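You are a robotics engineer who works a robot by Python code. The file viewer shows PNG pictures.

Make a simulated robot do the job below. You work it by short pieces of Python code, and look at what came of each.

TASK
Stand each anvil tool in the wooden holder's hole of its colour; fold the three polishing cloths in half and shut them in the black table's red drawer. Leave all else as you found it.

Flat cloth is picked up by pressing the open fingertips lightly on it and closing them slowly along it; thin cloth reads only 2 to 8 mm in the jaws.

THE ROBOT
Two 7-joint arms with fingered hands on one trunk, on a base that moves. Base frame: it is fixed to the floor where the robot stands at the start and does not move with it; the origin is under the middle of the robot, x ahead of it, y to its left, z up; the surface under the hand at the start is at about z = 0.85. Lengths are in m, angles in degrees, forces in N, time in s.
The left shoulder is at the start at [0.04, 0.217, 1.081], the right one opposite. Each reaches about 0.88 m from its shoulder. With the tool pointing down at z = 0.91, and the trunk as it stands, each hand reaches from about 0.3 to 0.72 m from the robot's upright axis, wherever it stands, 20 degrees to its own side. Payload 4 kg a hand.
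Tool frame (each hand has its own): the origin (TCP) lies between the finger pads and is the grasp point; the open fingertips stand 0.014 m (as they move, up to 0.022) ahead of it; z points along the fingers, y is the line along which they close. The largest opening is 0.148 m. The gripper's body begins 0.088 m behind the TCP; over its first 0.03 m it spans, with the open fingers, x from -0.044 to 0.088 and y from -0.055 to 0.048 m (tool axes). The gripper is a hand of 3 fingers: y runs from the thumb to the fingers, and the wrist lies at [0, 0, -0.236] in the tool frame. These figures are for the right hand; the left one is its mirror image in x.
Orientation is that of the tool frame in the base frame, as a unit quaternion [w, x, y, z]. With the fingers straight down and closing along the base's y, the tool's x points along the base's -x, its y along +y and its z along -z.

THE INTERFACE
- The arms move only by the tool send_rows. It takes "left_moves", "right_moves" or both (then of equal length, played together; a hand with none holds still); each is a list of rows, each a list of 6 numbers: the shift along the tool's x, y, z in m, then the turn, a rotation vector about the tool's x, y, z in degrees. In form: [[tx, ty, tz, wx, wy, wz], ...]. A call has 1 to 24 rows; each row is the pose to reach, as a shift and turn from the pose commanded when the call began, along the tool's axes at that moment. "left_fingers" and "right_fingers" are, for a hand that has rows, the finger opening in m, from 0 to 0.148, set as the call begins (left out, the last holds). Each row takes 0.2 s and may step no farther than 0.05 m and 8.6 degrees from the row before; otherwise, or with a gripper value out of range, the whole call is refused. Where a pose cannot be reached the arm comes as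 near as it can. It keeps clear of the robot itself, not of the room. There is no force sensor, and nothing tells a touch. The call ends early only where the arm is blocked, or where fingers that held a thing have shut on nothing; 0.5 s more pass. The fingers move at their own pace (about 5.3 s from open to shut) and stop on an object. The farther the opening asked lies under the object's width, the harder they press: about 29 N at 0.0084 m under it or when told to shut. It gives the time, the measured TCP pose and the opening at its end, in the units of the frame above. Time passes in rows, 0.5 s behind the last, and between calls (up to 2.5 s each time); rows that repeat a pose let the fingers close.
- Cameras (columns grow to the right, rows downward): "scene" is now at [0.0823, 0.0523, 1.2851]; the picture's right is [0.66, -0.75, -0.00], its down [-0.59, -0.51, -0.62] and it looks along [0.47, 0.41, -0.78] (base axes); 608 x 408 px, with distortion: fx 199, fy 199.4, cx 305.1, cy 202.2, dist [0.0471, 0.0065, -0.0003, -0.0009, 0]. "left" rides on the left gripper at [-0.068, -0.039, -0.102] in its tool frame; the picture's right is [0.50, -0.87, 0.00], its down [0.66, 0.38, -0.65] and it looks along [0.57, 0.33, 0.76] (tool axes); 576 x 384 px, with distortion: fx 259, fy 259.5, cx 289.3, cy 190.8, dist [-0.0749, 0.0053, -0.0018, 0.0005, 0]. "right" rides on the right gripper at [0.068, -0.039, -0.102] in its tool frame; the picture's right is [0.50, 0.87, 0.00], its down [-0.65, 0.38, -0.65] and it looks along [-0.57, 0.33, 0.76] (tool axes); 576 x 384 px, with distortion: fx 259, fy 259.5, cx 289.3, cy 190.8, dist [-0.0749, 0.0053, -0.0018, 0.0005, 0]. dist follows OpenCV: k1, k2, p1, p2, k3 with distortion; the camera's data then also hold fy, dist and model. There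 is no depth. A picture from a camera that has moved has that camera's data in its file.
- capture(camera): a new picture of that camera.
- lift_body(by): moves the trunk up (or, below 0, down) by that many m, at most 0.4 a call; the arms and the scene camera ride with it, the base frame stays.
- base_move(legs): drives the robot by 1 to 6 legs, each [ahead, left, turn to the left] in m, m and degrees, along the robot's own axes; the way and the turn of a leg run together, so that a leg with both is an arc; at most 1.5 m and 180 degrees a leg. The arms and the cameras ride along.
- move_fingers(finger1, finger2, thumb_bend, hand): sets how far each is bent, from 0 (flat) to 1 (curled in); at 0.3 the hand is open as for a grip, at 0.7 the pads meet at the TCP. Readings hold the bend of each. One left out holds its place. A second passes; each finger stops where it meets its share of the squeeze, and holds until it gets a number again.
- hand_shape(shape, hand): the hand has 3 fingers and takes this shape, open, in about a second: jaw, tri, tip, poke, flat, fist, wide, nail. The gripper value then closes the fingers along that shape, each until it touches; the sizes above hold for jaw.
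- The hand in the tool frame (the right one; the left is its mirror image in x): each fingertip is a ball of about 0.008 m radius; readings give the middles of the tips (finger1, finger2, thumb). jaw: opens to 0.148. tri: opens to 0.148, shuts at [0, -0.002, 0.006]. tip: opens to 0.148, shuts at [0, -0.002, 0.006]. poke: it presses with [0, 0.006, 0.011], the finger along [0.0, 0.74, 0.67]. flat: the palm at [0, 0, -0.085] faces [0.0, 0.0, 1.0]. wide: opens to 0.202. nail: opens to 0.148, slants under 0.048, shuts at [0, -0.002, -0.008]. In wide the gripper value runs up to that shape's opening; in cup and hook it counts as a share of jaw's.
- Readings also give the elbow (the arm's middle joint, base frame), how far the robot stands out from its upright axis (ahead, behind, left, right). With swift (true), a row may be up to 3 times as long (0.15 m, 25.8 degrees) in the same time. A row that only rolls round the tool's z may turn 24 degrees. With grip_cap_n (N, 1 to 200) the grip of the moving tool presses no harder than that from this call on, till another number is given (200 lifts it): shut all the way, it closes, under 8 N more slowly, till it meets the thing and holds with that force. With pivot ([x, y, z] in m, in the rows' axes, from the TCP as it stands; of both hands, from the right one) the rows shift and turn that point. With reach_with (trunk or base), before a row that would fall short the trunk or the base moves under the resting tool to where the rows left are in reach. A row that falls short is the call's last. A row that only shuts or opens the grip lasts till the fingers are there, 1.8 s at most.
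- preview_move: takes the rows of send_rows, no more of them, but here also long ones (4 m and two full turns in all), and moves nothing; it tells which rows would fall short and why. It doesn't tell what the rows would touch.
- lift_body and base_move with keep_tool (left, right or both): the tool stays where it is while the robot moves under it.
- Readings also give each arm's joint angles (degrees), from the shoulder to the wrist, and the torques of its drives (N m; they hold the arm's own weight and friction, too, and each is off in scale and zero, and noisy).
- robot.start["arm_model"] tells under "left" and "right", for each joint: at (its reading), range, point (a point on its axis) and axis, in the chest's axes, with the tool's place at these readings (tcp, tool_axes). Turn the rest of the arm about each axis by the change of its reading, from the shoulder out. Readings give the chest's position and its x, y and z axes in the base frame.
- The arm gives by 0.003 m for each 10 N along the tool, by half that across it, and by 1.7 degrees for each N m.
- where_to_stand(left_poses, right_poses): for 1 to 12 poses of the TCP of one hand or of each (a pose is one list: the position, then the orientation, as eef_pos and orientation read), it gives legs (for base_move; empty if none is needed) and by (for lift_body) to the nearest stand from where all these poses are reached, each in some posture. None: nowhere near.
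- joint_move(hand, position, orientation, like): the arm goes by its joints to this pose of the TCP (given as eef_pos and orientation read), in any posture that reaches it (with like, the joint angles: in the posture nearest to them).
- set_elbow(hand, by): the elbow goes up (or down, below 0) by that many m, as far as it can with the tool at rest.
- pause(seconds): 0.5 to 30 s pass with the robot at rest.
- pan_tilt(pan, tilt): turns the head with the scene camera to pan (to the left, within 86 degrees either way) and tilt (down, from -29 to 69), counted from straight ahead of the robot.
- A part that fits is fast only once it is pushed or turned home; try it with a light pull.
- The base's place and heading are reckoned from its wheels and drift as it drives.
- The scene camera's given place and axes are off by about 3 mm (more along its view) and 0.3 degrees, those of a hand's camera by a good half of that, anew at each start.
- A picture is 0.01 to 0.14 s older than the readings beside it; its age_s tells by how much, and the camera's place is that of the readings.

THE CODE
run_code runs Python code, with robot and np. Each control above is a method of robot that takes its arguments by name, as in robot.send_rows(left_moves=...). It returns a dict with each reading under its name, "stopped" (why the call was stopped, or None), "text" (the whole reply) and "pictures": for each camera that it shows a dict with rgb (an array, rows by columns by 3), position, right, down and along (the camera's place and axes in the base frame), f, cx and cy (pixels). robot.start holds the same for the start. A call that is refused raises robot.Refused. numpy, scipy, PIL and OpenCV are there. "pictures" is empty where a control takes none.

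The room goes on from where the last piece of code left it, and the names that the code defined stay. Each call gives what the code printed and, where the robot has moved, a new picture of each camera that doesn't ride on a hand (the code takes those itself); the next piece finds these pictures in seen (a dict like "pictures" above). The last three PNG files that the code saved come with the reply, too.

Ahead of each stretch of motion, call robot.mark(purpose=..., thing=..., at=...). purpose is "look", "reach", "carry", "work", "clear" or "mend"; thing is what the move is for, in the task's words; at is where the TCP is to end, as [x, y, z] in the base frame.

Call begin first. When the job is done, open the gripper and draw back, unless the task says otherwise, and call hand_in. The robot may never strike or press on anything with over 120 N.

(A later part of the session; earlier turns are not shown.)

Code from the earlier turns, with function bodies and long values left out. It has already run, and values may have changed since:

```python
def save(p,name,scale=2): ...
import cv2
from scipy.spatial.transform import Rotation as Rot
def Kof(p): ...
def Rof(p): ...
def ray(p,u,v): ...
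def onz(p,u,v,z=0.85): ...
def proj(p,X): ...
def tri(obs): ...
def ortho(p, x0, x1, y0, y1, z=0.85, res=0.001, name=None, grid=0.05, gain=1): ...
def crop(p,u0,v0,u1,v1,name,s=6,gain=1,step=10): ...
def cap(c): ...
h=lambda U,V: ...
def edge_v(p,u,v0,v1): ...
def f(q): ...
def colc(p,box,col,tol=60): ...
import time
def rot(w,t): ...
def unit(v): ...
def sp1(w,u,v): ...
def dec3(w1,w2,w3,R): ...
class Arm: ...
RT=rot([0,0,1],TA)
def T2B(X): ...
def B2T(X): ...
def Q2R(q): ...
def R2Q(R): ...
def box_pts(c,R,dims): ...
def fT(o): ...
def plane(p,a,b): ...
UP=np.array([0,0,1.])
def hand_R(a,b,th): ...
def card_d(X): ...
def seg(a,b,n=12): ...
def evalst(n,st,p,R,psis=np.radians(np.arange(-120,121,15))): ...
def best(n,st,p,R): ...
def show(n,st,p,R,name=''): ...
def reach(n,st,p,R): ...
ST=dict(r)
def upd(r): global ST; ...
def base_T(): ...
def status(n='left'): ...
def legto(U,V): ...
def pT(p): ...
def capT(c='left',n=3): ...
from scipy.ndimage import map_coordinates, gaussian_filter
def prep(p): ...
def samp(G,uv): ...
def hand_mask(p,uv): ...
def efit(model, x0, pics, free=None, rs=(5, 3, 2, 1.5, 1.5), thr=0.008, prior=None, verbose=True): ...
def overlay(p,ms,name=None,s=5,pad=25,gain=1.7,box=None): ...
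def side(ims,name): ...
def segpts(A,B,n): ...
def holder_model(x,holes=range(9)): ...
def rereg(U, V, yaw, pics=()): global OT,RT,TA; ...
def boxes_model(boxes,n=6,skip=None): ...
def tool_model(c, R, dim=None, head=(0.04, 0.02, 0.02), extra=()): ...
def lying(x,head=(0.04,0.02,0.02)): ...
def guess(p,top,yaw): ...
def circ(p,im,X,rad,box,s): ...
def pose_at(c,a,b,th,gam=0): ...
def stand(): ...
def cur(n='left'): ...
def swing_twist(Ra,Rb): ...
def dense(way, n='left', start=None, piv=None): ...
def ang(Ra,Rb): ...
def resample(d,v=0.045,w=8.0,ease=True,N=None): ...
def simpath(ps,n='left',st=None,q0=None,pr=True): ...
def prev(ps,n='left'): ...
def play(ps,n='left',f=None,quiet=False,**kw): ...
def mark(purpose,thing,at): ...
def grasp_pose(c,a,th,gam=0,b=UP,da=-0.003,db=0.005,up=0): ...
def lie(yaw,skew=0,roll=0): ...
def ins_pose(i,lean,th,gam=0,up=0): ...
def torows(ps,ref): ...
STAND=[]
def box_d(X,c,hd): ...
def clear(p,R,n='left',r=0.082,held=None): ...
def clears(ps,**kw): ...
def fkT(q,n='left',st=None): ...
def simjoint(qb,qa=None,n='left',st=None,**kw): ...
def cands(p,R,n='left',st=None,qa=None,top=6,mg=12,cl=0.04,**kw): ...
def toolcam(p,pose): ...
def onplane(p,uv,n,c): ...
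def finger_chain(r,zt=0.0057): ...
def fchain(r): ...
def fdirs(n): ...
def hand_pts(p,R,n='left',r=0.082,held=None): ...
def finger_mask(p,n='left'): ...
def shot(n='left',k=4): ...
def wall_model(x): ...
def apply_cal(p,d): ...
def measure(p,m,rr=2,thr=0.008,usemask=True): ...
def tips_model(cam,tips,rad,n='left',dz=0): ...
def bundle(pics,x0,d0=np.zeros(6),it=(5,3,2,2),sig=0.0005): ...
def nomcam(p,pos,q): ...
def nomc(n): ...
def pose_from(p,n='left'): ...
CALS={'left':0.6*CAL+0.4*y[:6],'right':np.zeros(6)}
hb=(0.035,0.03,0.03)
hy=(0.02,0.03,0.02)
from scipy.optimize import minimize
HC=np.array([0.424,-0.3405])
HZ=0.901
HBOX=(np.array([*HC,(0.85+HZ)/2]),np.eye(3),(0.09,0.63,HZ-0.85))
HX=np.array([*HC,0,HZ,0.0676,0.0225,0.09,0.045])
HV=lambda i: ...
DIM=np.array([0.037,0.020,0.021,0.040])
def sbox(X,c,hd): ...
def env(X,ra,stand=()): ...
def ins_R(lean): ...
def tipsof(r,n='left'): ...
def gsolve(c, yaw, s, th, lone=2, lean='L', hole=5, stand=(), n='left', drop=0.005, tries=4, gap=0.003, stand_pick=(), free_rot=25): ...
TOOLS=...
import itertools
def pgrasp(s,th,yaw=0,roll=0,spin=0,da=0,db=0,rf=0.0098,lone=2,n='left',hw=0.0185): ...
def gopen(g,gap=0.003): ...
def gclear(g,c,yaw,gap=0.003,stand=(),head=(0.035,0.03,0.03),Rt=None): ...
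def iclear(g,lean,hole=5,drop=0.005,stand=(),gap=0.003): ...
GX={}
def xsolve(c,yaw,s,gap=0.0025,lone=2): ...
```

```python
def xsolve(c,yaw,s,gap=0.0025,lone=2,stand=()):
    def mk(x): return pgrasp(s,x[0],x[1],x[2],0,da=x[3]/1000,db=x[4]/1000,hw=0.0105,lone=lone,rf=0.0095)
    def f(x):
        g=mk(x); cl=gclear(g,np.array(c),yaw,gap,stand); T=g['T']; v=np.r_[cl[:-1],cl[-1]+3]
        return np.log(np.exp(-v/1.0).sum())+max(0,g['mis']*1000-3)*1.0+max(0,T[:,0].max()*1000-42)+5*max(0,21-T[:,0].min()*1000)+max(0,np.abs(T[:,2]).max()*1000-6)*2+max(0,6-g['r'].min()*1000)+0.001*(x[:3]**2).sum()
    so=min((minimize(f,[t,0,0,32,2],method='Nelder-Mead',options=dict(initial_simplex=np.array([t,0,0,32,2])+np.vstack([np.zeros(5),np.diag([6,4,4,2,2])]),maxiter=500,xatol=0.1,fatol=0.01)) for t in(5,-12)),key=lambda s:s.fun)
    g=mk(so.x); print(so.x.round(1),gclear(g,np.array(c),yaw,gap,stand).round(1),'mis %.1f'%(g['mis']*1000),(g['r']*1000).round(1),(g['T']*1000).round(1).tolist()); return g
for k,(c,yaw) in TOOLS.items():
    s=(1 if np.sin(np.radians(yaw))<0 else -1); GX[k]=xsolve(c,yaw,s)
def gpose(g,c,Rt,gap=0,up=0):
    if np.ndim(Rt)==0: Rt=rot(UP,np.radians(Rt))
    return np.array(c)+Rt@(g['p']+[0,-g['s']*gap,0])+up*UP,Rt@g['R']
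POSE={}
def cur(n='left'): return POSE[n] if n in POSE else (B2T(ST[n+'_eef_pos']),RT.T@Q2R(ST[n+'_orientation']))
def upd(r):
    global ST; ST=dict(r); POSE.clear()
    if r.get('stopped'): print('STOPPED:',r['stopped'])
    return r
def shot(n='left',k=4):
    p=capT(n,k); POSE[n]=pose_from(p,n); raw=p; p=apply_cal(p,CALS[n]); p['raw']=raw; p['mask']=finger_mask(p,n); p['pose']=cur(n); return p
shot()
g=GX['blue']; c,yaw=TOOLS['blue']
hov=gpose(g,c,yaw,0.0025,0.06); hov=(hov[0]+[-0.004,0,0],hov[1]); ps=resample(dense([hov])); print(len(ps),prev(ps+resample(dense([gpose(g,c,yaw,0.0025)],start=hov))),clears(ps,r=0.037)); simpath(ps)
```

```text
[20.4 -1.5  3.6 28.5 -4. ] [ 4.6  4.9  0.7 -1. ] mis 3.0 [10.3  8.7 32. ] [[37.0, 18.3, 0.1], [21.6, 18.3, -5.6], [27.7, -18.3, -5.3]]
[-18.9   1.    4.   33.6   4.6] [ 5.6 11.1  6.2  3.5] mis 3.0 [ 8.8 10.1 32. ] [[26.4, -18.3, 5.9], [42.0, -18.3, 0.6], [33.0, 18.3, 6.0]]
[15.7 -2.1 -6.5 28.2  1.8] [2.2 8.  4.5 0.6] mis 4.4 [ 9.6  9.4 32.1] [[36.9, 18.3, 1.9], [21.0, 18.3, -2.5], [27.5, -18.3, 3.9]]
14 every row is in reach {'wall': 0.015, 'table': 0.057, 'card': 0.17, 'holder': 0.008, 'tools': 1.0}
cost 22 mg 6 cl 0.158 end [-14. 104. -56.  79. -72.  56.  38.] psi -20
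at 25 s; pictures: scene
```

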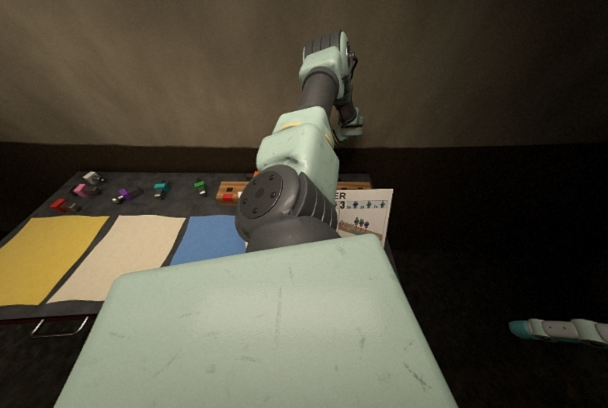

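```python
c,yaw=TOOLS['blue']; c=np.array(c)
for th in(-15,-8,0,8):
    g=pgrasp(-1,th,0,4,0,da=0.032,db=0.003,hw=0.0105,rf=0.0095); o=[]
    for gap,up in[(0.003,0.012),(0.001,0.006),(-0.002,0)]:
        p,R=gpose(g,c,yaw,gap,up); r=g['r']+[0,0,0.008]; X,ra=hand_pts(p,R,'left',r); o.append([round(e.min()*1000,1) for e in env(X,ra)])
    print(th,np.array(o).tolist(),gclear(g,c,yaw)[-1].round(1),round(g['mis']*1000,1))
g=pgrasp(-1,-8,0,4,0,da=0.032,db=0.003,hw=0.0105,rf=0.0095); GX['blue']=g
hov=gpose(g,c,yaw,0.004,0.055); ps=resample(dense([hov])); print(len(ps),prev(ps+resample(dense([gpose(g,c,yaw,0)],start=hov))),clears(ps,r=0.037))
bend=lambda r:float(0.3+(0.082-r)/0.185)
mark('reach','blue anvil tool',gpose(g,c,yaw)[0])
play(ps)
upd(robot.move_fingers(finger1=bend(g['r'][0]),finger2=bend(g['r'][1]),thumb_bend=bend(g['r'][2]+0.008),hand='left')); status()
A=shot(); save(A,'a.png')
```

```text
-15 [[12.1, 23.6, -3.1], [10.1, 17.6, -3.7], [7.2, 11.6, -3.8]] 0.1 2.6
-8 [[11.2, 23.7, -1.7], [9.2, 17.7, -0.6], [6.2, 11.7, -0.5]] -1.5 2.6
0 [[10.1, 23.7, 0.7], [8.1, 17.7, 0.1], [5.2, 11.7, 1.9]] -1.9 2.6
8 [[9.1, 23.7, 1.1], [7.2, 17.7, 1.9], [4.2, 11.7, 3.6]] -1.8 2.6
15 every row is in reach {'wall': 0.017, 'table': 0.066, 'card': 0.169, 'holder': 0.015, 'tools': 1.0}
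err mm [-2.  -0.   1.1] deg 0.49
t 28.2 base [ -0.215  -0.354 -80.229] chest z 1.3191
left tcp [ 0.4911 -0.3137  0.9342] q [39.9, 110.9, -107.3, 84.2, -41.0, 37.4, 11.1] elbow [ 0.339 -0.223  1.393] wrist [ 0.502 -0.28   1.167] forearm-card 0.251 w 0.0605 [0.54, 0.54, 0.54] [[-0.0323, 0.019, 0.005], [0.0321, 0.0191, 0.005], [-0.0001, -0.0371, 0.006]]
t 29.4 base [ -0.215  -0.354 -80.229] chest z 1.3191
left tcp [ 0.4912 -0.3133  0.9344] q [39.9, 110.9, -107.3, 84.2, -41.1, 37.4, 11.2] elbow [ 0.339 -0.223  1.393] wrist [ 0.503 -0.279  1.167] forearm-card 0.251 w 0.0324 [0.69, 0.69, 0.52] [[-0.0089, 0.005, 0.0058], [0.009, 0.0051, 0.0067], [0.0002, -0.0414, 0.0061]]
at 29 s; pictures: scene, a.png
```

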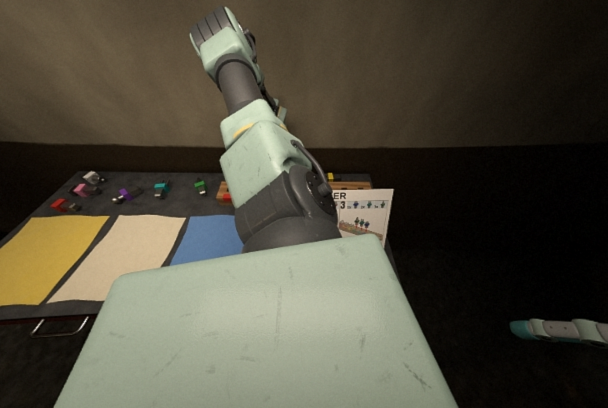

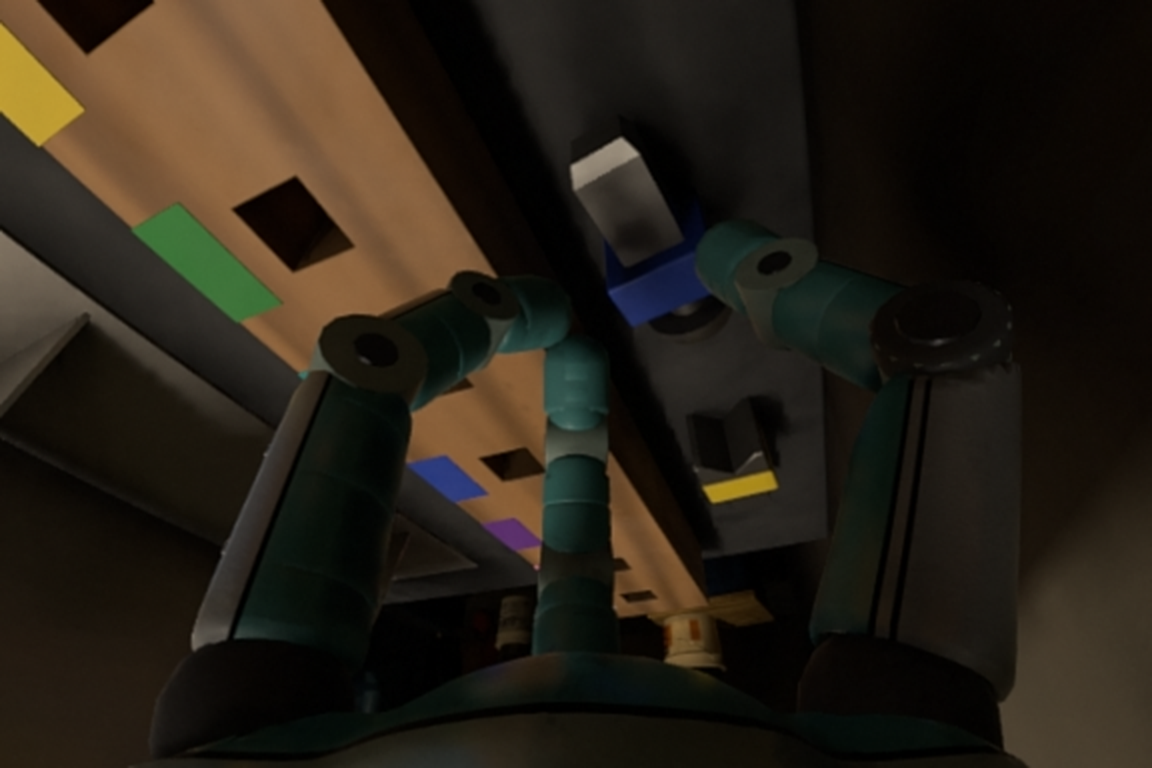

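```python
def holefit(p,x0=None,rs=(8,5,3,2,1.5),free=(0,1,2,3),holes=None):
    x0=HX if x0 is None else x0
    return efit(lambda x:holder_model(x,[i for i in range(9) if i not in STAND] if holes is None else holes),x0,[p],free=list(free),rs=rs)
x=holefit(A)
xb=efit(lambda x:lying(x,hb),[0.5149,-0.3437,98.4,0.85,*DIM],[A],free=[0,1,2,3,5,6,7],rs=(7,5,3,2,1.5))
overlay(A,[holder_model(x),lying(xb,hb)],'a.png',box=(100,30,420,280))
print(cur()[0])
```

```text
fit n=61 med=0.16 in=0.90 [ 0.4221 -0.3407 -0.0236  0.8999  0.0676  0.0225  0.09    0.045 ]
fit n=57 med=0.18 in=0.88 [ 0.5129 -0.342  98.8857  0.8534  0.037   0.0195  0.0165  0.0392]
[ 0.49220594 -0.31327442  0.93445985]
at 29 s; pictures: a.png
```

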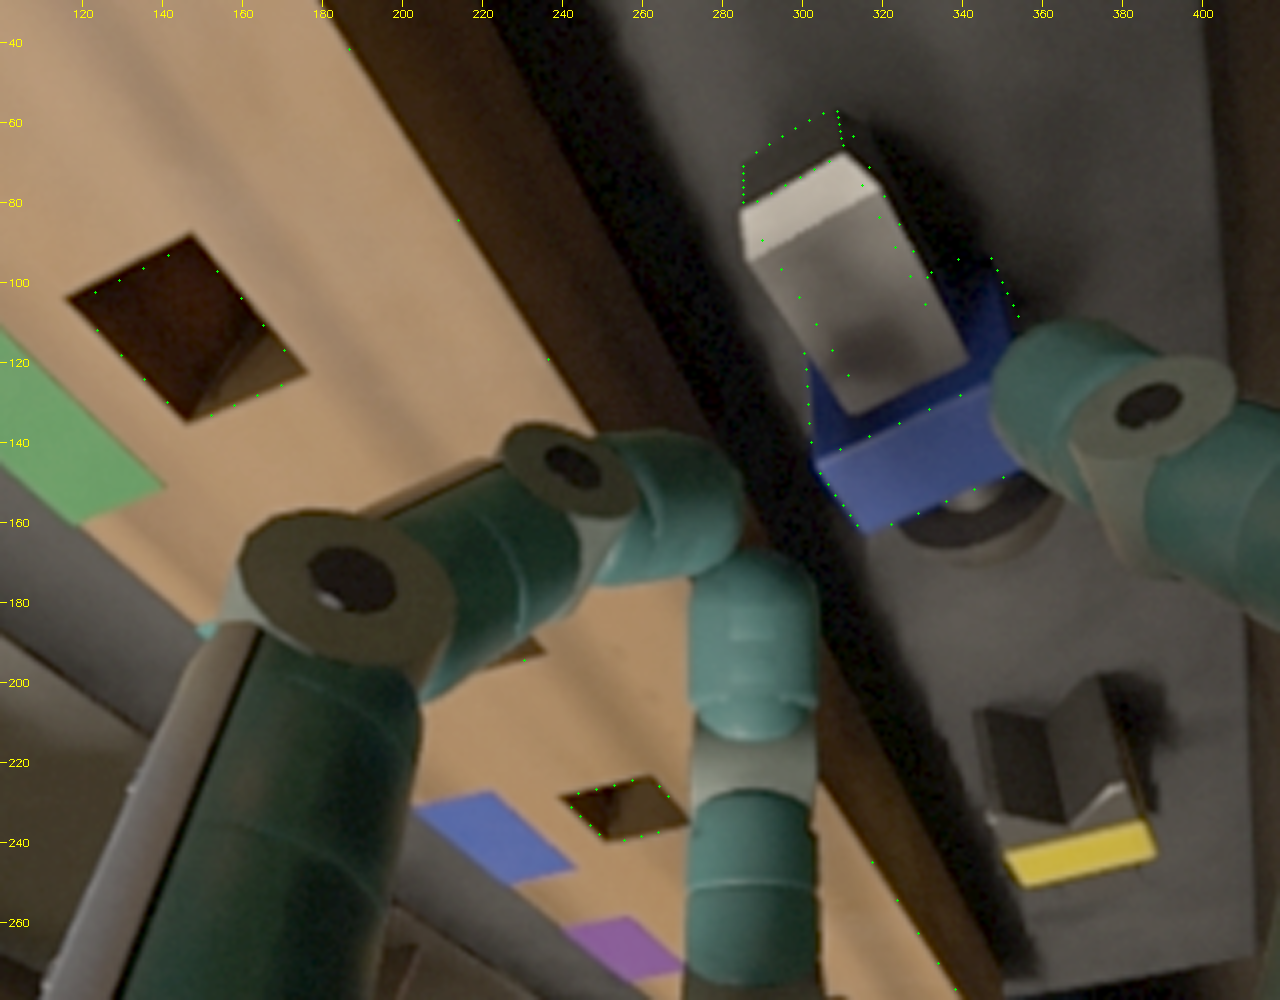

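```python
DIM=np.array([0.037,0.020,0.021,0.035,0.005,0.0165])
def tool_model(c,R,dim=None,head=(0.04,0.02,0.02),extra=(),n=6):
    w,t,s,L,Lc,se=DIM if dim is None else dim
    bs=[(c,R,(t,w,w)),(c+R[:,0]*(t/2+L/2),R,(L,s,s))]
    P,D,vis=boxes_model(bs,n=n,skip=lambda bi,ax,j,sj,k,sk: bi==1 and j==0)
    a0=t/2; a1=t/2+L; a2=a1+Lc; P2=[];D2=[];N1=[];N2=[]; ex_=np.array([1.,0,0])
    for e1,e2 in[((0,1,0),(0,0,1)),((0,0,1),(0,1,0)),((0,-1,0),(0,0,1)),((0,0,-1),(0,1,0))]:
        e1=np.array(e1,float); e2=np.array(e2,float); nc=unit(e1*Lc+ex_*(s-se)/2)
        for a,hw,n1,n2 in[(a0,s/2,e1,ex_),(a1,s/2,e1,nc),(a2,se/2,nc,ex_)]:
            p,d=segpts(ex_*a+e1*hw-e2*hw,ex_*a+e1*hw+e2*hw,4); P2.append(p);D2.append(d);N1.append(np.tile(n1,(4,1)));N2.append(np.tile(n2,(4,1)))
    P2=np.vstack(P2); conc=np.abs(P2[:,0]-a0)<1e-9; P2=c+P2@R.T; D2=np.vstack(D2)@R.T; N1=np.vstack(N1)@R.T; N2=np.vstack(N2)@R.T
    ex=[(c-R[:,0]*(t/2+head[0]/2),R,head)]+list(extra)
    def v2(cam):
        v=cam-P2; v/=np.linalg.norm(v,axis=1)[:,None]; a=(v*N1).sum(1); b=(v*N2).sum(1); ok=np.where(conc,np.minimum(a,b)>0.1,np.maximum(a,b)>0.05)
        for cc,RR,dims in [bs[0]]+ex:
            o=(P2-cc)@RR; d=v@RR; hd=np.array(dims)/2
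            with np.errstate(all='ignore'): t1=(-hd-o)/d; t2=(hd-o)/d
            ok&=~(np.maximum(t1,t2).min(1)>np.maximum(np.minimum(t1,t2).max(1),0.001))
        return np.r_[vis(cam,ex),ok]
    return np.vstack([P,P2]),np.vstack([D,D2]),v2
def lying(x,head=(0.04,0.02,0.02)):
    dim=x[4:10] if len(x)>4 else DIM
    return tool_model(np.array([x[0],x[1],x[3]+dim[0]/2]),rot(UP,np.radians(x[2])),dim,head,[HBOX] if x[3]<0.88 else [])
xb=efit(lambda x:lying(x,hb),[0.5129,-0.342,98.9,0.85,*DIM],[A],free=[0,1,2,4,5,6,7,8,9],rs=(4,3,2,1.5))
overlay(A,[lying(xb,hb)],'a.png',s=8)
```

```text
fit n=61 med=0.17 in=0.90 [ 0.5121 -0.3451 98.2115  0.85    0.0368  0.0199  0.0223  0.0342  0.0062  0.0166]
at 29 s; pictures: a.png
```

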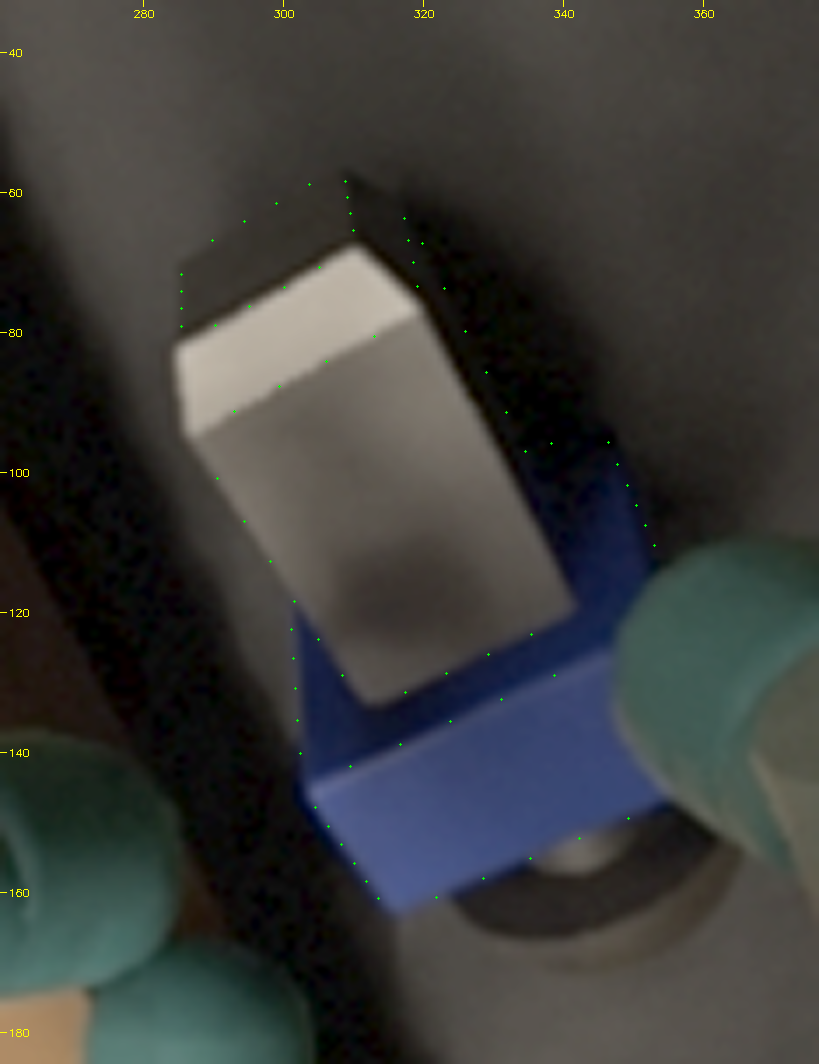

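```python
DIM=np.array([0.037,0.020,0.022,0.034,0.006,0.0163])
c=np.array([xb[0],xb[1],0.8685]); yaw=xb[2]
g=pgrasp(-1,4,0,4,0,da=0.032,db=0.003,hw=0.011,rf=0.0102)
way=[gpose(g,c,yaw,0.003,0.012),gpose(g,c,yaw,0.001,0.006),gpose(g,c,yaw,-0.0015,0)]
ps=resample(dense(way[:1]),v=0.018)+way[1:]
print(len(ps),prev(ps))
play(ps)
upd(robot.move_fingers(thumb_bend=0.66,hand='left')); status()
A=shot(); save(A,'a.png'); print(cur()[0]-way[-1][0])
```

```text
6 every row is in reach
err mm [-1.2 -1.  -0. ] deg 0.41
t 31.2 base [ -0.215  -0.354 -80.229] chest z 1.3191
left tcp [ 0.4947 -0.3166  0.8781] q [25.7, 99.8, -97.2, 76.7, -52.7, 39.6, 25.2] elbow [ 0.362 -0.275  1.348] wrist [ 0.513 -0.329  1.113] forearm-card 0.236 w 0.0317 [0.69, 0.69, 0.52] [[-0.0083, 0.0048, 0.0064], [0.0078, 0.0061, 0.0057], [0.0002, -0.0414, 0.0061]]
t 32.7 base [ -0.215  -0.354 -80.229] chest z 1.3191
left tcp [ 0.498  -0.3163  0.878 ] q [25.6, 99.8, -97.0, 76.6, -53.0, 39.3, 25.7] elbow [ 0.363 -0.275  1.348] wrist [ 0.515 -0.329  1.113] forearm-card 0.237 w 0.0194 [0.68, 0.68, 0.65] [[-0.0075, 0.0095, 0.0067], [0.0084, 0.0083, 0.0057], [0.0001, -0.0231, 0.0095]]
[ 0.00317726 -0.00068961 -0.00031125]
at 33 s; pictures: scene, a.png
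```

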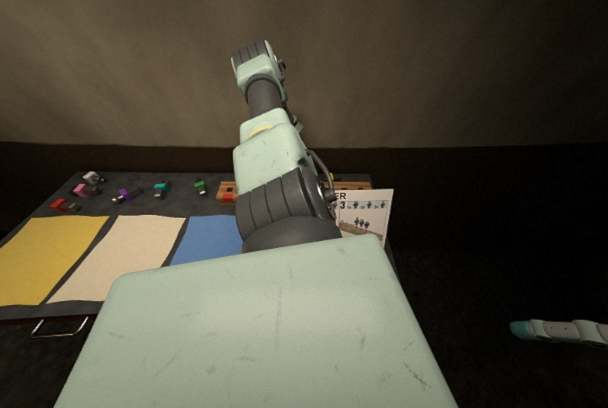

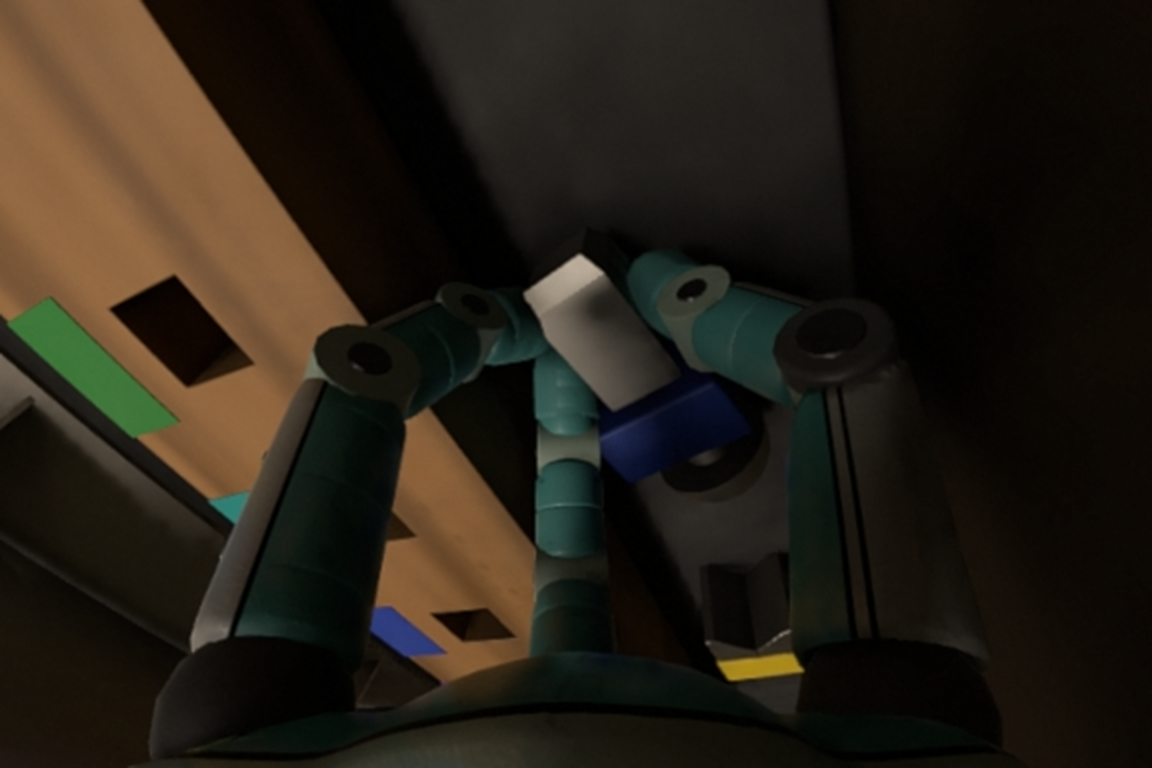

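```python
def free_tool(c0,R0,head):
    def m(x): return tool_model(c0+x[:3],R0@Rot.from_rotvec(np.radians(x[3:6])).as_matrix(),None,head)
    return m
def toolfit(p,c0,R0,head,rs=(8,5,3,2,1.5),free=None,sig=(0.004,4.0),verbose=True):
    pics=p if isinstance(p,list) else [p]
    m=free_tool(np.array(c0,float),R0,head); x=efit(m,np.zeros(6),pics,rs=rs,free=free,prior=lambda z:np.r_[z[:3]/sig[0],z[3:]/sig[1]]*0.5,verbose=verbose)
    return np.array(c0)+x[:3],R0@Rot.from_rotvec(np.radians(x[3:6])).as_matrix(),m(x)
x=holefit(A)
ct,Rt,m=toolfit(A,c+[0.0,0,0],rot(UP,np.radians(yaw)),hb,rs=(10,7,5,3,2,1.5))
print(ct,Rot.from_matrix(Rt).as_euler('ZYX',degrees=True)); p,R=cur(); print('tips in tool',((p+np.array(ST['left_fingertips'])@R.T-ct)@Rt*1000).round(1)); print(ST['left_joint torques'])
overlay(A,[m,holder_model(x)],'a.png',box=(40,80,440,360))
```

```text
fit n=34 med=0.14 in=0.88 [ 0.4226 -0.3395 -0.0783  0.8999  0.0676  0.0225  0.09    0.045 ]
fit n=28 med=0.32 in=0.68 [-0.0036 -0.0065  0.0019 15.7566 28.0045 -3.3155]
[ 0.50851846 -0.35164282  0.8703873 ] [98.89987294 28.10138196 16.25353864]
tips in tool [[ 38.3  19.4  17.8]
 [ 24.3  16.3  10.8]
 [ 34.  -13.9  18.8]]
[-0.77, 17.75, 1.2, -2.66, 0.42, 0.85, -0.09]
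at 33 s; pictures: a.png
```

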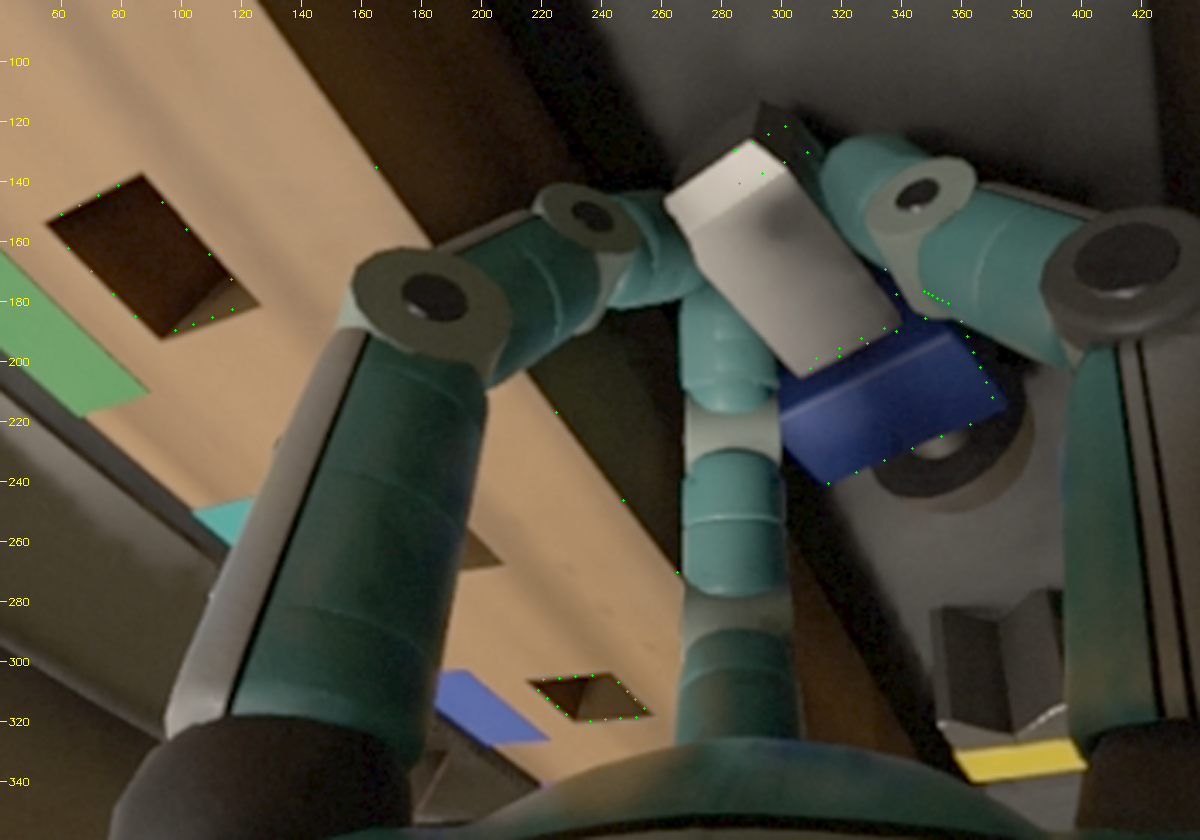

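```python
def gradmaps(p,sig):
    k='g%.1f'%sig
    if k not in p:
        G=prep(p); gx=np.stack([gaussian_filter(G[...,i],0.4,order=(0,1)) for i in range(3)],-1); gy=np.stack([gaussian_filter(G[...,i],0.4,order=(1,0)) for i in range(3)],-1)
        gx=np.gradient(G,axis=1); gy=np.gradient(G,axis=0); out=[]
        m=p.get('mask'); 
        for a in np.arange(8)*np.pi/8:
            g=np.linalg.norm(gx*np.cos(a)+gy*np.sin(a),axis=2); o=np.linalg.norm(-gx*np.sin(a)+gy*np.cos(a),axis=2); g=np.tanh(np.maximum(g-0.8*o-0.002,0)/0.02)
            if m is not None: g=g*(~m)
            out.append(gaussian_filter(g,sig)*(1+sig*0.8))
        p[k]=np.array(out)
    return p[k]
def search(p,P,D,c0,R0,sp,sr,N=1500,iters=7,seed=0):
    # P,D: visible points in the tool's axes; cross-entropy search
    rng=np.random.default_rng(seed); mu=np.zeros(6); s0=np.r_[sp,sr]; C=np.diag(s0**2+1e-14)
    for it in range(iters):
        sig=[3.,3.,2.,2.,1.,1.,1.][it]; M=gradmaps(p,sig); X=rng.multivariate_normal(mu,C,N)
        Rs=R0@Rot.from_rotvec(np.radians(X[:,3:])).as_matrix(); W=c0+X[:,None,:3]+np.einsum('nij,kj->nki',Rs,P); W2=W+1e-4*np.einsum('nij,kj->nki',Rs,D)
        uv=proj(p,W.reshape(-1,3)); t=proj(p,W2.reshape(-1,3))-uv; a=np.round((np.arctan2(t[:,1],t[:,0])+np.pi/2)/(np.pi/8)).astype(int)%8
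        i=np.clip(uv.round().astype(int),0,[M.shape[2]-1,M.shape[1]-1]); sc=M[a,i[:,1],i[:,0]].reshape(N,-1).mean(1)-0.004*((X/(s0+1e-9))**2).sum(1)
        el=X[np.argsort(-sc)[:N//25]]; mu=el.mean(0); C=np.cov(el.T)*1.3+np.diag((s0*0.02)**2+1e-16)
    return mu,sc.max()
def toolfit(p,c0,R0,head,sp=0.003,sr=3.,free=None,verbose=True,seeds=3):
    c0=np.array(c0,float); sp=np.ones(3)*sp; sr=np.ones(3)*sr; P,D,vis=tool_model(c0,R0,None,head,n=8); ok=vis(np.array(p['position']))
    mu,sc=max((search(p,(P[ok]-c0)@R0,D[ok]@R0,c0,R0,sp,sr,seed=k) for k in range(seeds)),key=lambda x:x[1])
    m=free_tool(c0,R0,head); x=efit(m,mu,[p],rs=(2.5,2,1.5,1.5),free=free,prior=lambda z:np.r_[z[:3]/(sp+1e-9),z[3:]/(sr+1e-9)]*0.5,verbose=verbose)
    return c0+x[:3],R0@Rot.from_rotvec(np.radians(x[3:6])).as_matrix(),m(x)
def inhand(ct,Rt,n='left'):
    p,R=cur(n); print('tool',ct.round(4),'axis',Rt[:,0].round(3),'b',Rt[:,2].round(3),'tips in tool',((p+np.array(ST[n+'_fingertips'])@R.T-ct)@Rt*1000).round(1).tolist())
    return R.T@(ct-p),R.T@Rt
def finger_mask(p,n='left'):
    pose=cur(n); C=toolcam(p,pose); m=np.zeros(p['rgb'].shape[:2],np.uint8); a=p['rgb'].astype(float)
    for d,tip in zip(fdirs(n),np.array(ST[n+'_fingertips'])):
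        c=fchain(tip@d); off=tip-(d*c[3][0]+UP*c[3][1])
        for k,ra in enumerate((.0115,.010,.008)):
            for t in np.linspace(0,1,10):
                x=c[k]*(1-t)+c[k+1]*t; X=d*x[0]+UP*x[1]+off*(k+t)/3; uv=proj(C,X)[0]; z=np.linalg.norm(X-C['position']); cv2.circle(m,(int(uv[0]),int(uv[1])),int(259*ra/z*1.05+1),1,-1)
    cv2.fillPoly(m,[np.array([(70,384),(72,320),(180,312),(182,352),(290,322),(395,352),(398,312),(508,320),(510,384)])],1)
    return m>0
A['mask']=finger_mask(A); t=time.time()
ct,Rt,m=toolfit(A,c,rot(UP,np.radians(yaw)),hb); H=inhand(ct,Rt); print(time.time()-t)
overlay(A,[m],'a.png',s=7)
```

```text
fit n=62 med=0.27 in=0.82 [ 0.0005 -0.0001  0.0004  1.6805  1.4663  7.0556]
tool [ 0.5125 -0.3453  0.8689] axis [-0.264  0.964 -0.024] b [0.023 0.031 0.999] tips in tool [[40.5, 14.3, 3.9], [24.5, 15.1, 3.4], [29.3, -17.0, -0.8]]
1.4563779830932617
at 33 s; pictures: a.png
```

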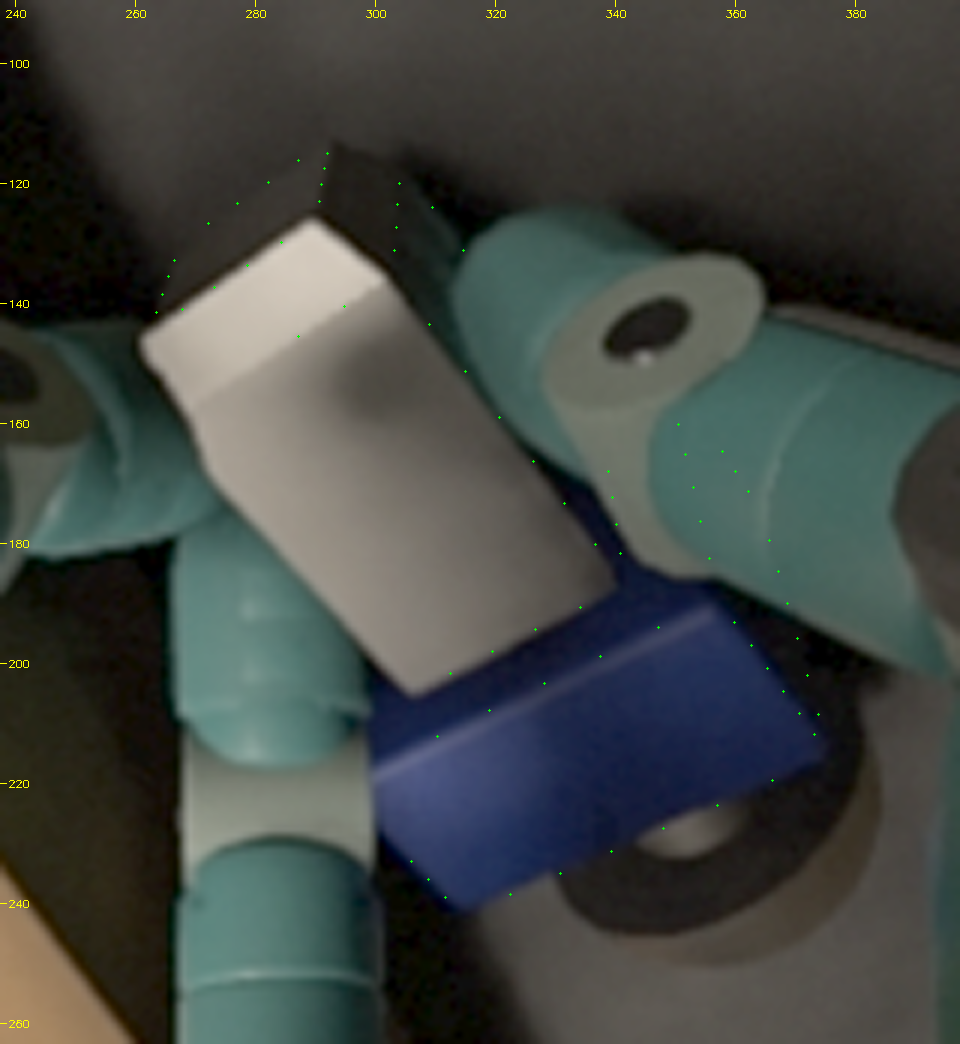

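```python
def hand_for(H,c,Rt):
    R=Rt@H[1].T; return np.array(c)-R@H[0],R
def tool_now(H,n='left'): p,R=cur(n); return p+R@H[0],R@H[1]
park=np.array([0.423,-0.238,0.9+0.0185]); Rp=rot(UP,np.radians(90))
p,R=cur(); way=[(p+[0.001,0,0.02],R),(p+[-0.004,0.005,0.07],R),hand_for(H,park+[0.02,-0.02,0.028],Rp),hand_for(H,park+[0,0,0.012],Rp)]
ps=resample(dense(way[:1]),v=0.01,ease=False)+resample(dense(way[1:],start=way[0]),v=0.028); print(len(ps),prev(ps))
mark('carry','blue anvil tool',hand_for(H,park,Rp)[0])
play(ps)
A=shot(); x=holefit(A); ct,Rt,m=toolfit(A,*tool_now(H),hb); H=inhand(ct,Rt); overlay(A,[m,holder_model(x)],'a.png',box=(60,20,500,340))
```

```text
11 every row is in reach
err mm [-3.4  0.   0.5] deg 0.60
t 35.7 base [ -0.215  -0.354 -80.229] chest z 1.3189
left tcp [ 0.4139 -0.2067  0.9405] q [29.7, 117.7, -112.7, 102.6, -58.8, 21.6, 19.3] elbow [ 0.323 -0.217  1.44 ] wrist [ 0.422 -0.229  1.175] forearm-card 0.198 w 0.0187 [0.69, 0.67, 0.64] [[-0.0067, 0.0088, 0.0066], [0.0099, 0.0073, 0.009], [-0.0008, -0.0235, 0.0082]]
fit n=29 med=0.13 in=0.90 [ 0.4212 -0.3386 -0.0797  0.9008  0.0676  0.0225  0.09    0.045 ]
fit n=66 med=0.22 in=0.88 [ 0.002  -0.0001 -0.004  -0.6923 -7.994   1.1827]
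tool [ 0.4225 -0.2378  0.9267] axis [-0.025  0.99   0.141] b [-0.    -0.141  0.99 ] tips in tool [[40.8, 14.9, 2.4], [24.1, 15.8, 0.8], [30.2, -16.2, 0.2]]
at 36 s; pictures: scene, a.png
```

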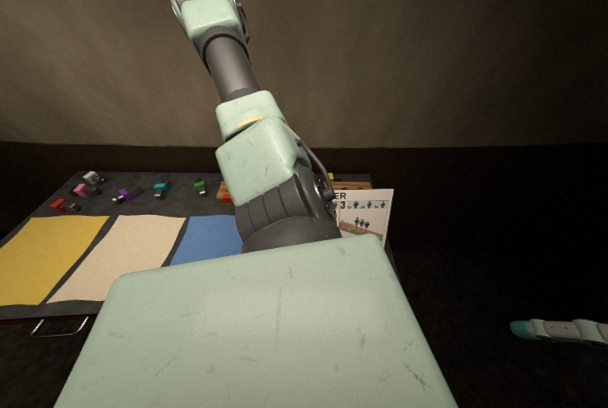

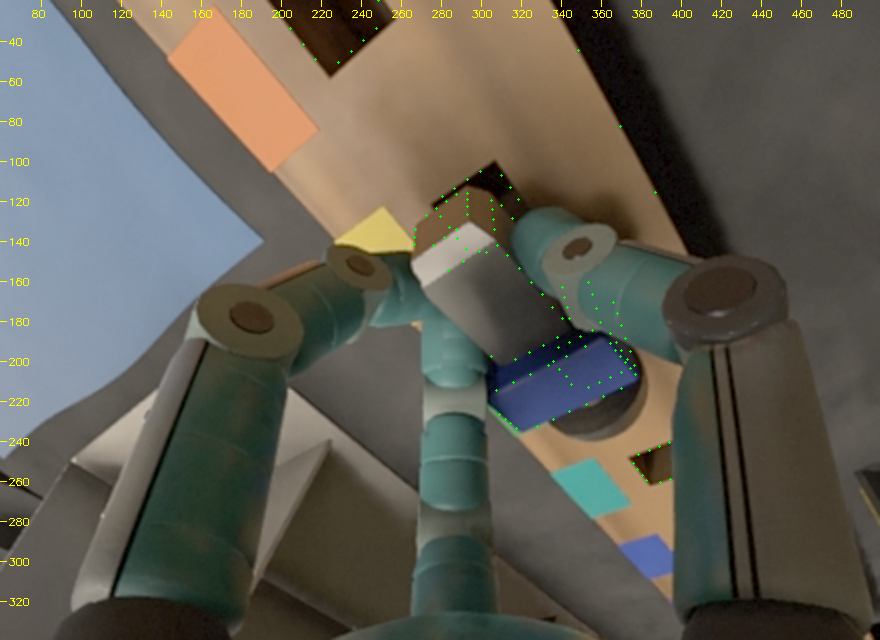

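```python
p,R=cur(); ps=resample(dense([(p+[0,0,-0.0115],R)]),v=0.005,ease=False); play(ps)
mark('clear','blue anvil tool',p+[0,0,0.04])
upd(robot.move_fingers(thumb_bend=bend(0.040),hand='left')); status()
A=shot(); ct,Rt,m=toolfit(A,[0.4225,-0.238,0.9193],Rp,hb); inhand(ct,Rt); overlay(A,[m],'a.png',box=(60,20,500,340))
```

```text
err mm [-0.3  0.1  0.8] deg 0.33
t 36.8 base [ -0.215  -0.354 -80.229] chest z 1.3189
left tcp [ 0.4146 -0.2064  0.9296] q [30.7, 116.1, -114.3, 101.5, -58.1, 20.4, 19.3] elbow [ 0.327 -0.218  1.431] wrist [ 0.422 -0.228  1.164] forearm-card 0.194 w 0.0194 [0.67, 0.68, 0.64] [[-0.0075, 0.0097, 0.0068], [0.0089, 0.0086, 0.0067], [0.0001, -0.0232, 0.0075]]
t 38.3 base [ -0.215  -0.354 -80.229] chest z 1.3189
left tcp [ 0.4142 -0.2072  0.9295] q [30.6, 116.1, -114.2, 101.6, -58.2, 20.2, 19.4] elbow [ 0.327 -0.218  1.431] wrist [ 0.422 -0.229  1.164] forearm-card 0.194 w 0.0342 [0.69, 0.68, 0.52] [[-0.0096, 0.0047, 0.0055], [0.0091, 0.0056, 0.0063], [0.0001, -0.0433, 0.0067]]
fit n=55 med=0.20 in=0.76 [ 0.0129 -0.0005 -0.001  -0.475  -0.3902 -5.3581]
tool [ 0.4354 -0.2385  0.9183] axis [0.093 0.996 0.007] b [-0.009 -0.006  1.   ] tips in tool [[39.9, 27.8, 6.3], [21.3, 29.2, 4.1], [29.3, -19.9, 1.8]]
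at 38 s; pictures: scene, a.png
```

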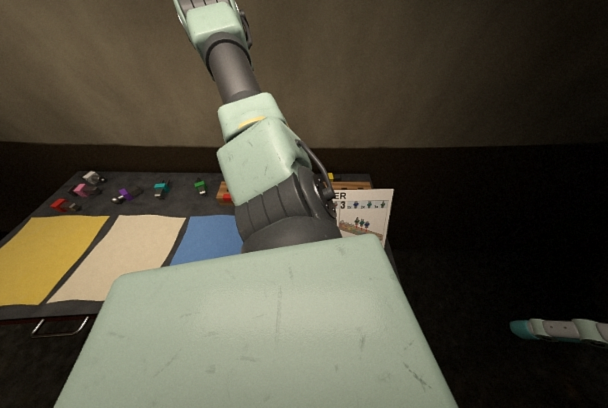

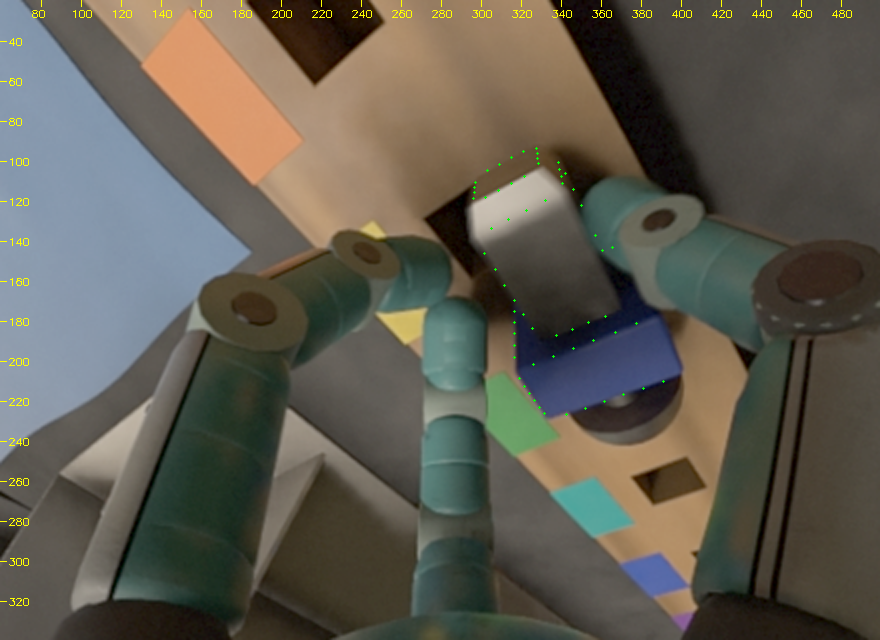

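```python
PARK={'blue':(ct,Rt)}
c=np.array([0.516,-0.4935,0.8685]); yaw=-85.7
g=pgrasp(1,-17,1,4,0,da=0.032,db=0.003,hw=0.011,rf=0.0102)
hov=gpose(g,c,yaw,0.004,0.06); p,R=cur()
way=[(p+[0.004,0,0.008],R),(p+[0.006,0,0.045],R),(hov[0]+[-0.01,0.05,0.03],hov[1]),hov]
ps=resample(dense(way[:1]),v=0.01,ease=False)+resample(dense(way[1:],start=way[0]),v=0.04); print(len(ps),prev(ps+resample(dense([gpose(g,c,yaw)],start=hov))),clears(ps,r=[.01,.01,.043]))
mark('reach','yellow anvil tool',gpose(g,c,yaw)[0])
play(ps)
A=shot(); x=holefit(A); ct,Rt,m=toolfit(A,c,rot(UP,np.radians(yaw)),hy,sp=[.003,.003,.0005],sr=[.3,.3,3]); inhand(ct,Rt); xw2=efit(wall_model,[0.577,0.99,0.572],[A],free=[0,2]); overlay(A,[m,holder_model(x),wall_model(xw2)],'a.png',box=(60,20,500,340))
```

```text
12 every row is in reach {'wall': 0.011, 'table': 0.07, 'card': 0.15, 'holder': 0.021, 'tools': 1.0}
err mm [-2.2 -0.4 -1.2] deg 0.37
t 42.0 base [ -0.215  -0.354 -80.229] chest z 1.3201
left tcp [ 0.4983 -0.5288  0.9349] q [-64.3, 110.8, 10.6, 72.1, -86.3, 68.3, 56.0] elbow [ 0.364 -0.429  1.353] wrist [ 0.488 -0.6    1.159] forearm-card 0.240 w 0.032 [0.69, 0.68, 0.52] [[-0.0096, 0.0047, 0.0055], [0.0091, 0.0056, 0.0063], [-0.0002, -0.0413, 0.0062]]
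fit n=52 med=0.23 in=0.77 [ 0.4229 -0.3414 -0.039   0.8994  0.0676  0.0225  0.09    0.045 ]
fit n=50 med=0.20 in=0.94 [ 0.0005 -0.001   0.0032 -0.0165  0.1969  0.6449]
tool [ 0.5165 -0.4945  0.8717] axis [ 0.086 -0.996 -0.003] b [ 0.001 -0.003  1.   ] tips in tool [[21.6, -24.6, 60.4], [39.2, -25.0, 54.1], [30.2, 21.5, 60.3]]
fit n=17 med=0.27 in=0.94 [0.5772 0.99   0.5709]
at 42 s; pictures: scene, a.png
```

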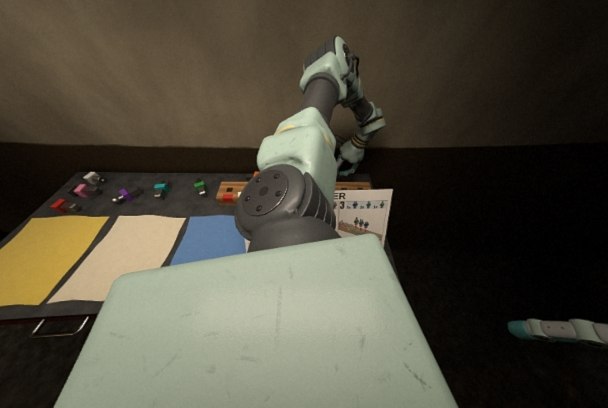

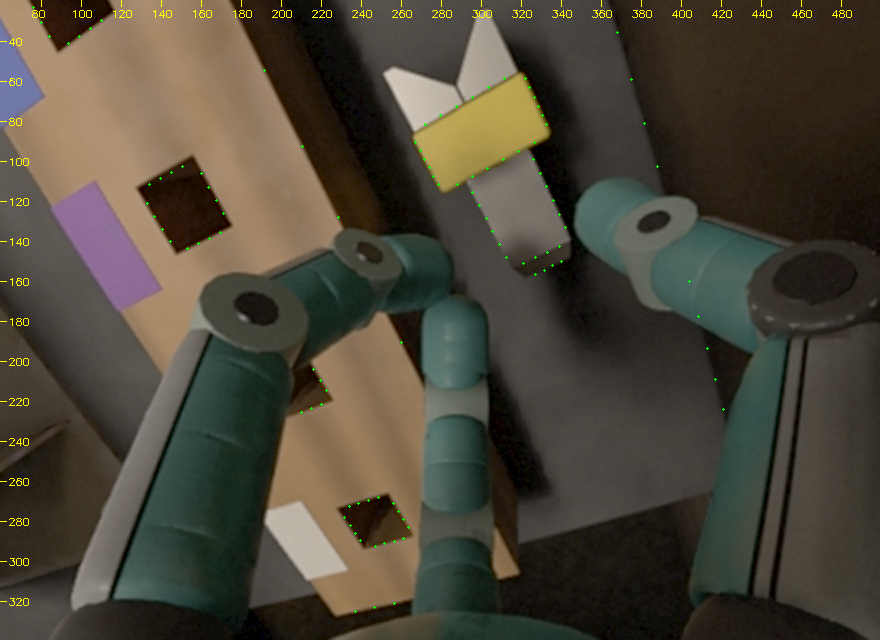

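```python
def liefit(p,c,yaw,head,z=0.8685,sp=0.003,sr=3):
    ct,Rt,m=toolfit(p,[c[0],c[1],z],rot(UP,np.radians(yaw)),head,sp=[sp,sp,1e-5],sr=[.01,.01,sr],free=[0,1,5]); ct[2]=z
    return ct,float(np.degrees(np.arctan2(Rt[1,0],Rt[0,0]))),m
c,yaw,m=liefit(A,ct,yaw,hy); print(c,yaw)
X,ra=hand_pts(*gpose(g,c,yaw,0.001),'left',[.0102,.0102,.0415]); print([round(e.min()*1000,1) for e in env(X,ra)])
way=[gpose(g,c,yaw,0.003,0.010),gpose(g,c,yaw,0.001,0.002),gpose(g,c,yaw,-0.0005,0)]
ps=resample(dense(way[:1]),v=0.018)+way[1:]; pv=prev(ps); print(len(ps),pv)
if pv.startswith('every'):
    play(ps)
    upd(robot.move_fingers(thumb_bend=0.66,hand='left')); status()
    A=shot(); ct,Rt,m=toolfit(A,c,rot(UP,np.radians(yaw)),hy); H=inhand(ct,Rt); overlay(A,[m],'a.png',box=(60,20,500,340))
```

```text
fit n=46 med=0.18 in=0.70 [ 0.0003 -0.0001  0.      0.0001 -0.0004  0.2525]
[ 0.51678925 -0.49458762  0.8685    ] -85.44751049044592
[np.float64(3.6), np.float64(9.7), np.float64(6.3)]
6 left hand would fall short: row 2, 3, 4, 5, 6 (row 2: joint 1 at its end (1 is at the shoulder); short by 0.017 m and 0.0 degrees; another posture of the arm reaches the last pose; with reach_with the robot looks for a place from which the rows are in reach)
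at 42 s; pictures: scene
```

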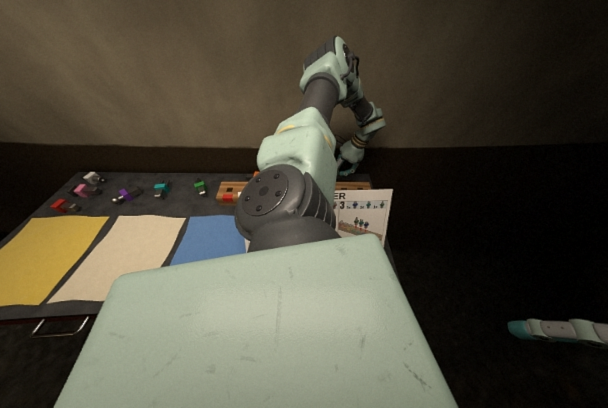

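```python
upd(robot.lift_body(by=-0.05)); status(); A=shot(); c,yaw,m=liefit(A,c,yaw,hy); inhand(c,rot(UP,np.radians(yaw)))
way=[gpose(g,c,yaw,0.002,0.003),gpose(g,c,yaw,-0.0005,0)]; pv=prev(way); print(pv)
if pv.startswith('every'):
    play(way)
    upd(robot.move_fingers(thumb_bend=0.66,hand='left')); status()
    A=shot(); ct,Rt,m=toolfit(A,c,rot(UP,np.radians(yaw)),hy); H=inhand(ct,Rt)
overlay(A,[m],'a.png',box=(60,20,500,340))
```

```text
t 43.4 base [ -0.215  -0.354 -80.229] chest z 1.2693
left tcp [ 0.4983 -0.5288  0.8858] q [-63.9, 110.8, 10.4, 72.1, -86.2, 68.5, 55.9] elbow [ 0.364 -0.429  1.303] wrist [ 0.488 -0.599  1.11 ] forearm-card 0.213 w 0.032 [0.69, 0.68, 0.52] [[-0.0096, 0.0047, 0.0055], [0.0091, 0.0056, 0.0063], [-0.0002, -0.0413, 0.0062]]
fit n=43 med=0.21 in=0.72 [-0.0002 -0.0007  0.      0.0005 -0.0002 -0.1397]
tool [ 0.5166 -0.4953  0.8685] axis [ 0.077 -0.997  0.   ] b [0. 0. 1.] tips in tool [[21.3, -24.5, 14.5], [38.9, -24.7, 8.1], [29.5, 21.7, 14.4]]
left hand would fall short: row 2 (row 2: joint 1 at its end (1 is at the shoulder); short by 0.005 m and 0.0 degrees; another posture of the arm reaches the last pose; with reach_with the robot looks for a place from which the rows are in reach)
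at 43 s; pictures: scene, a.png
```

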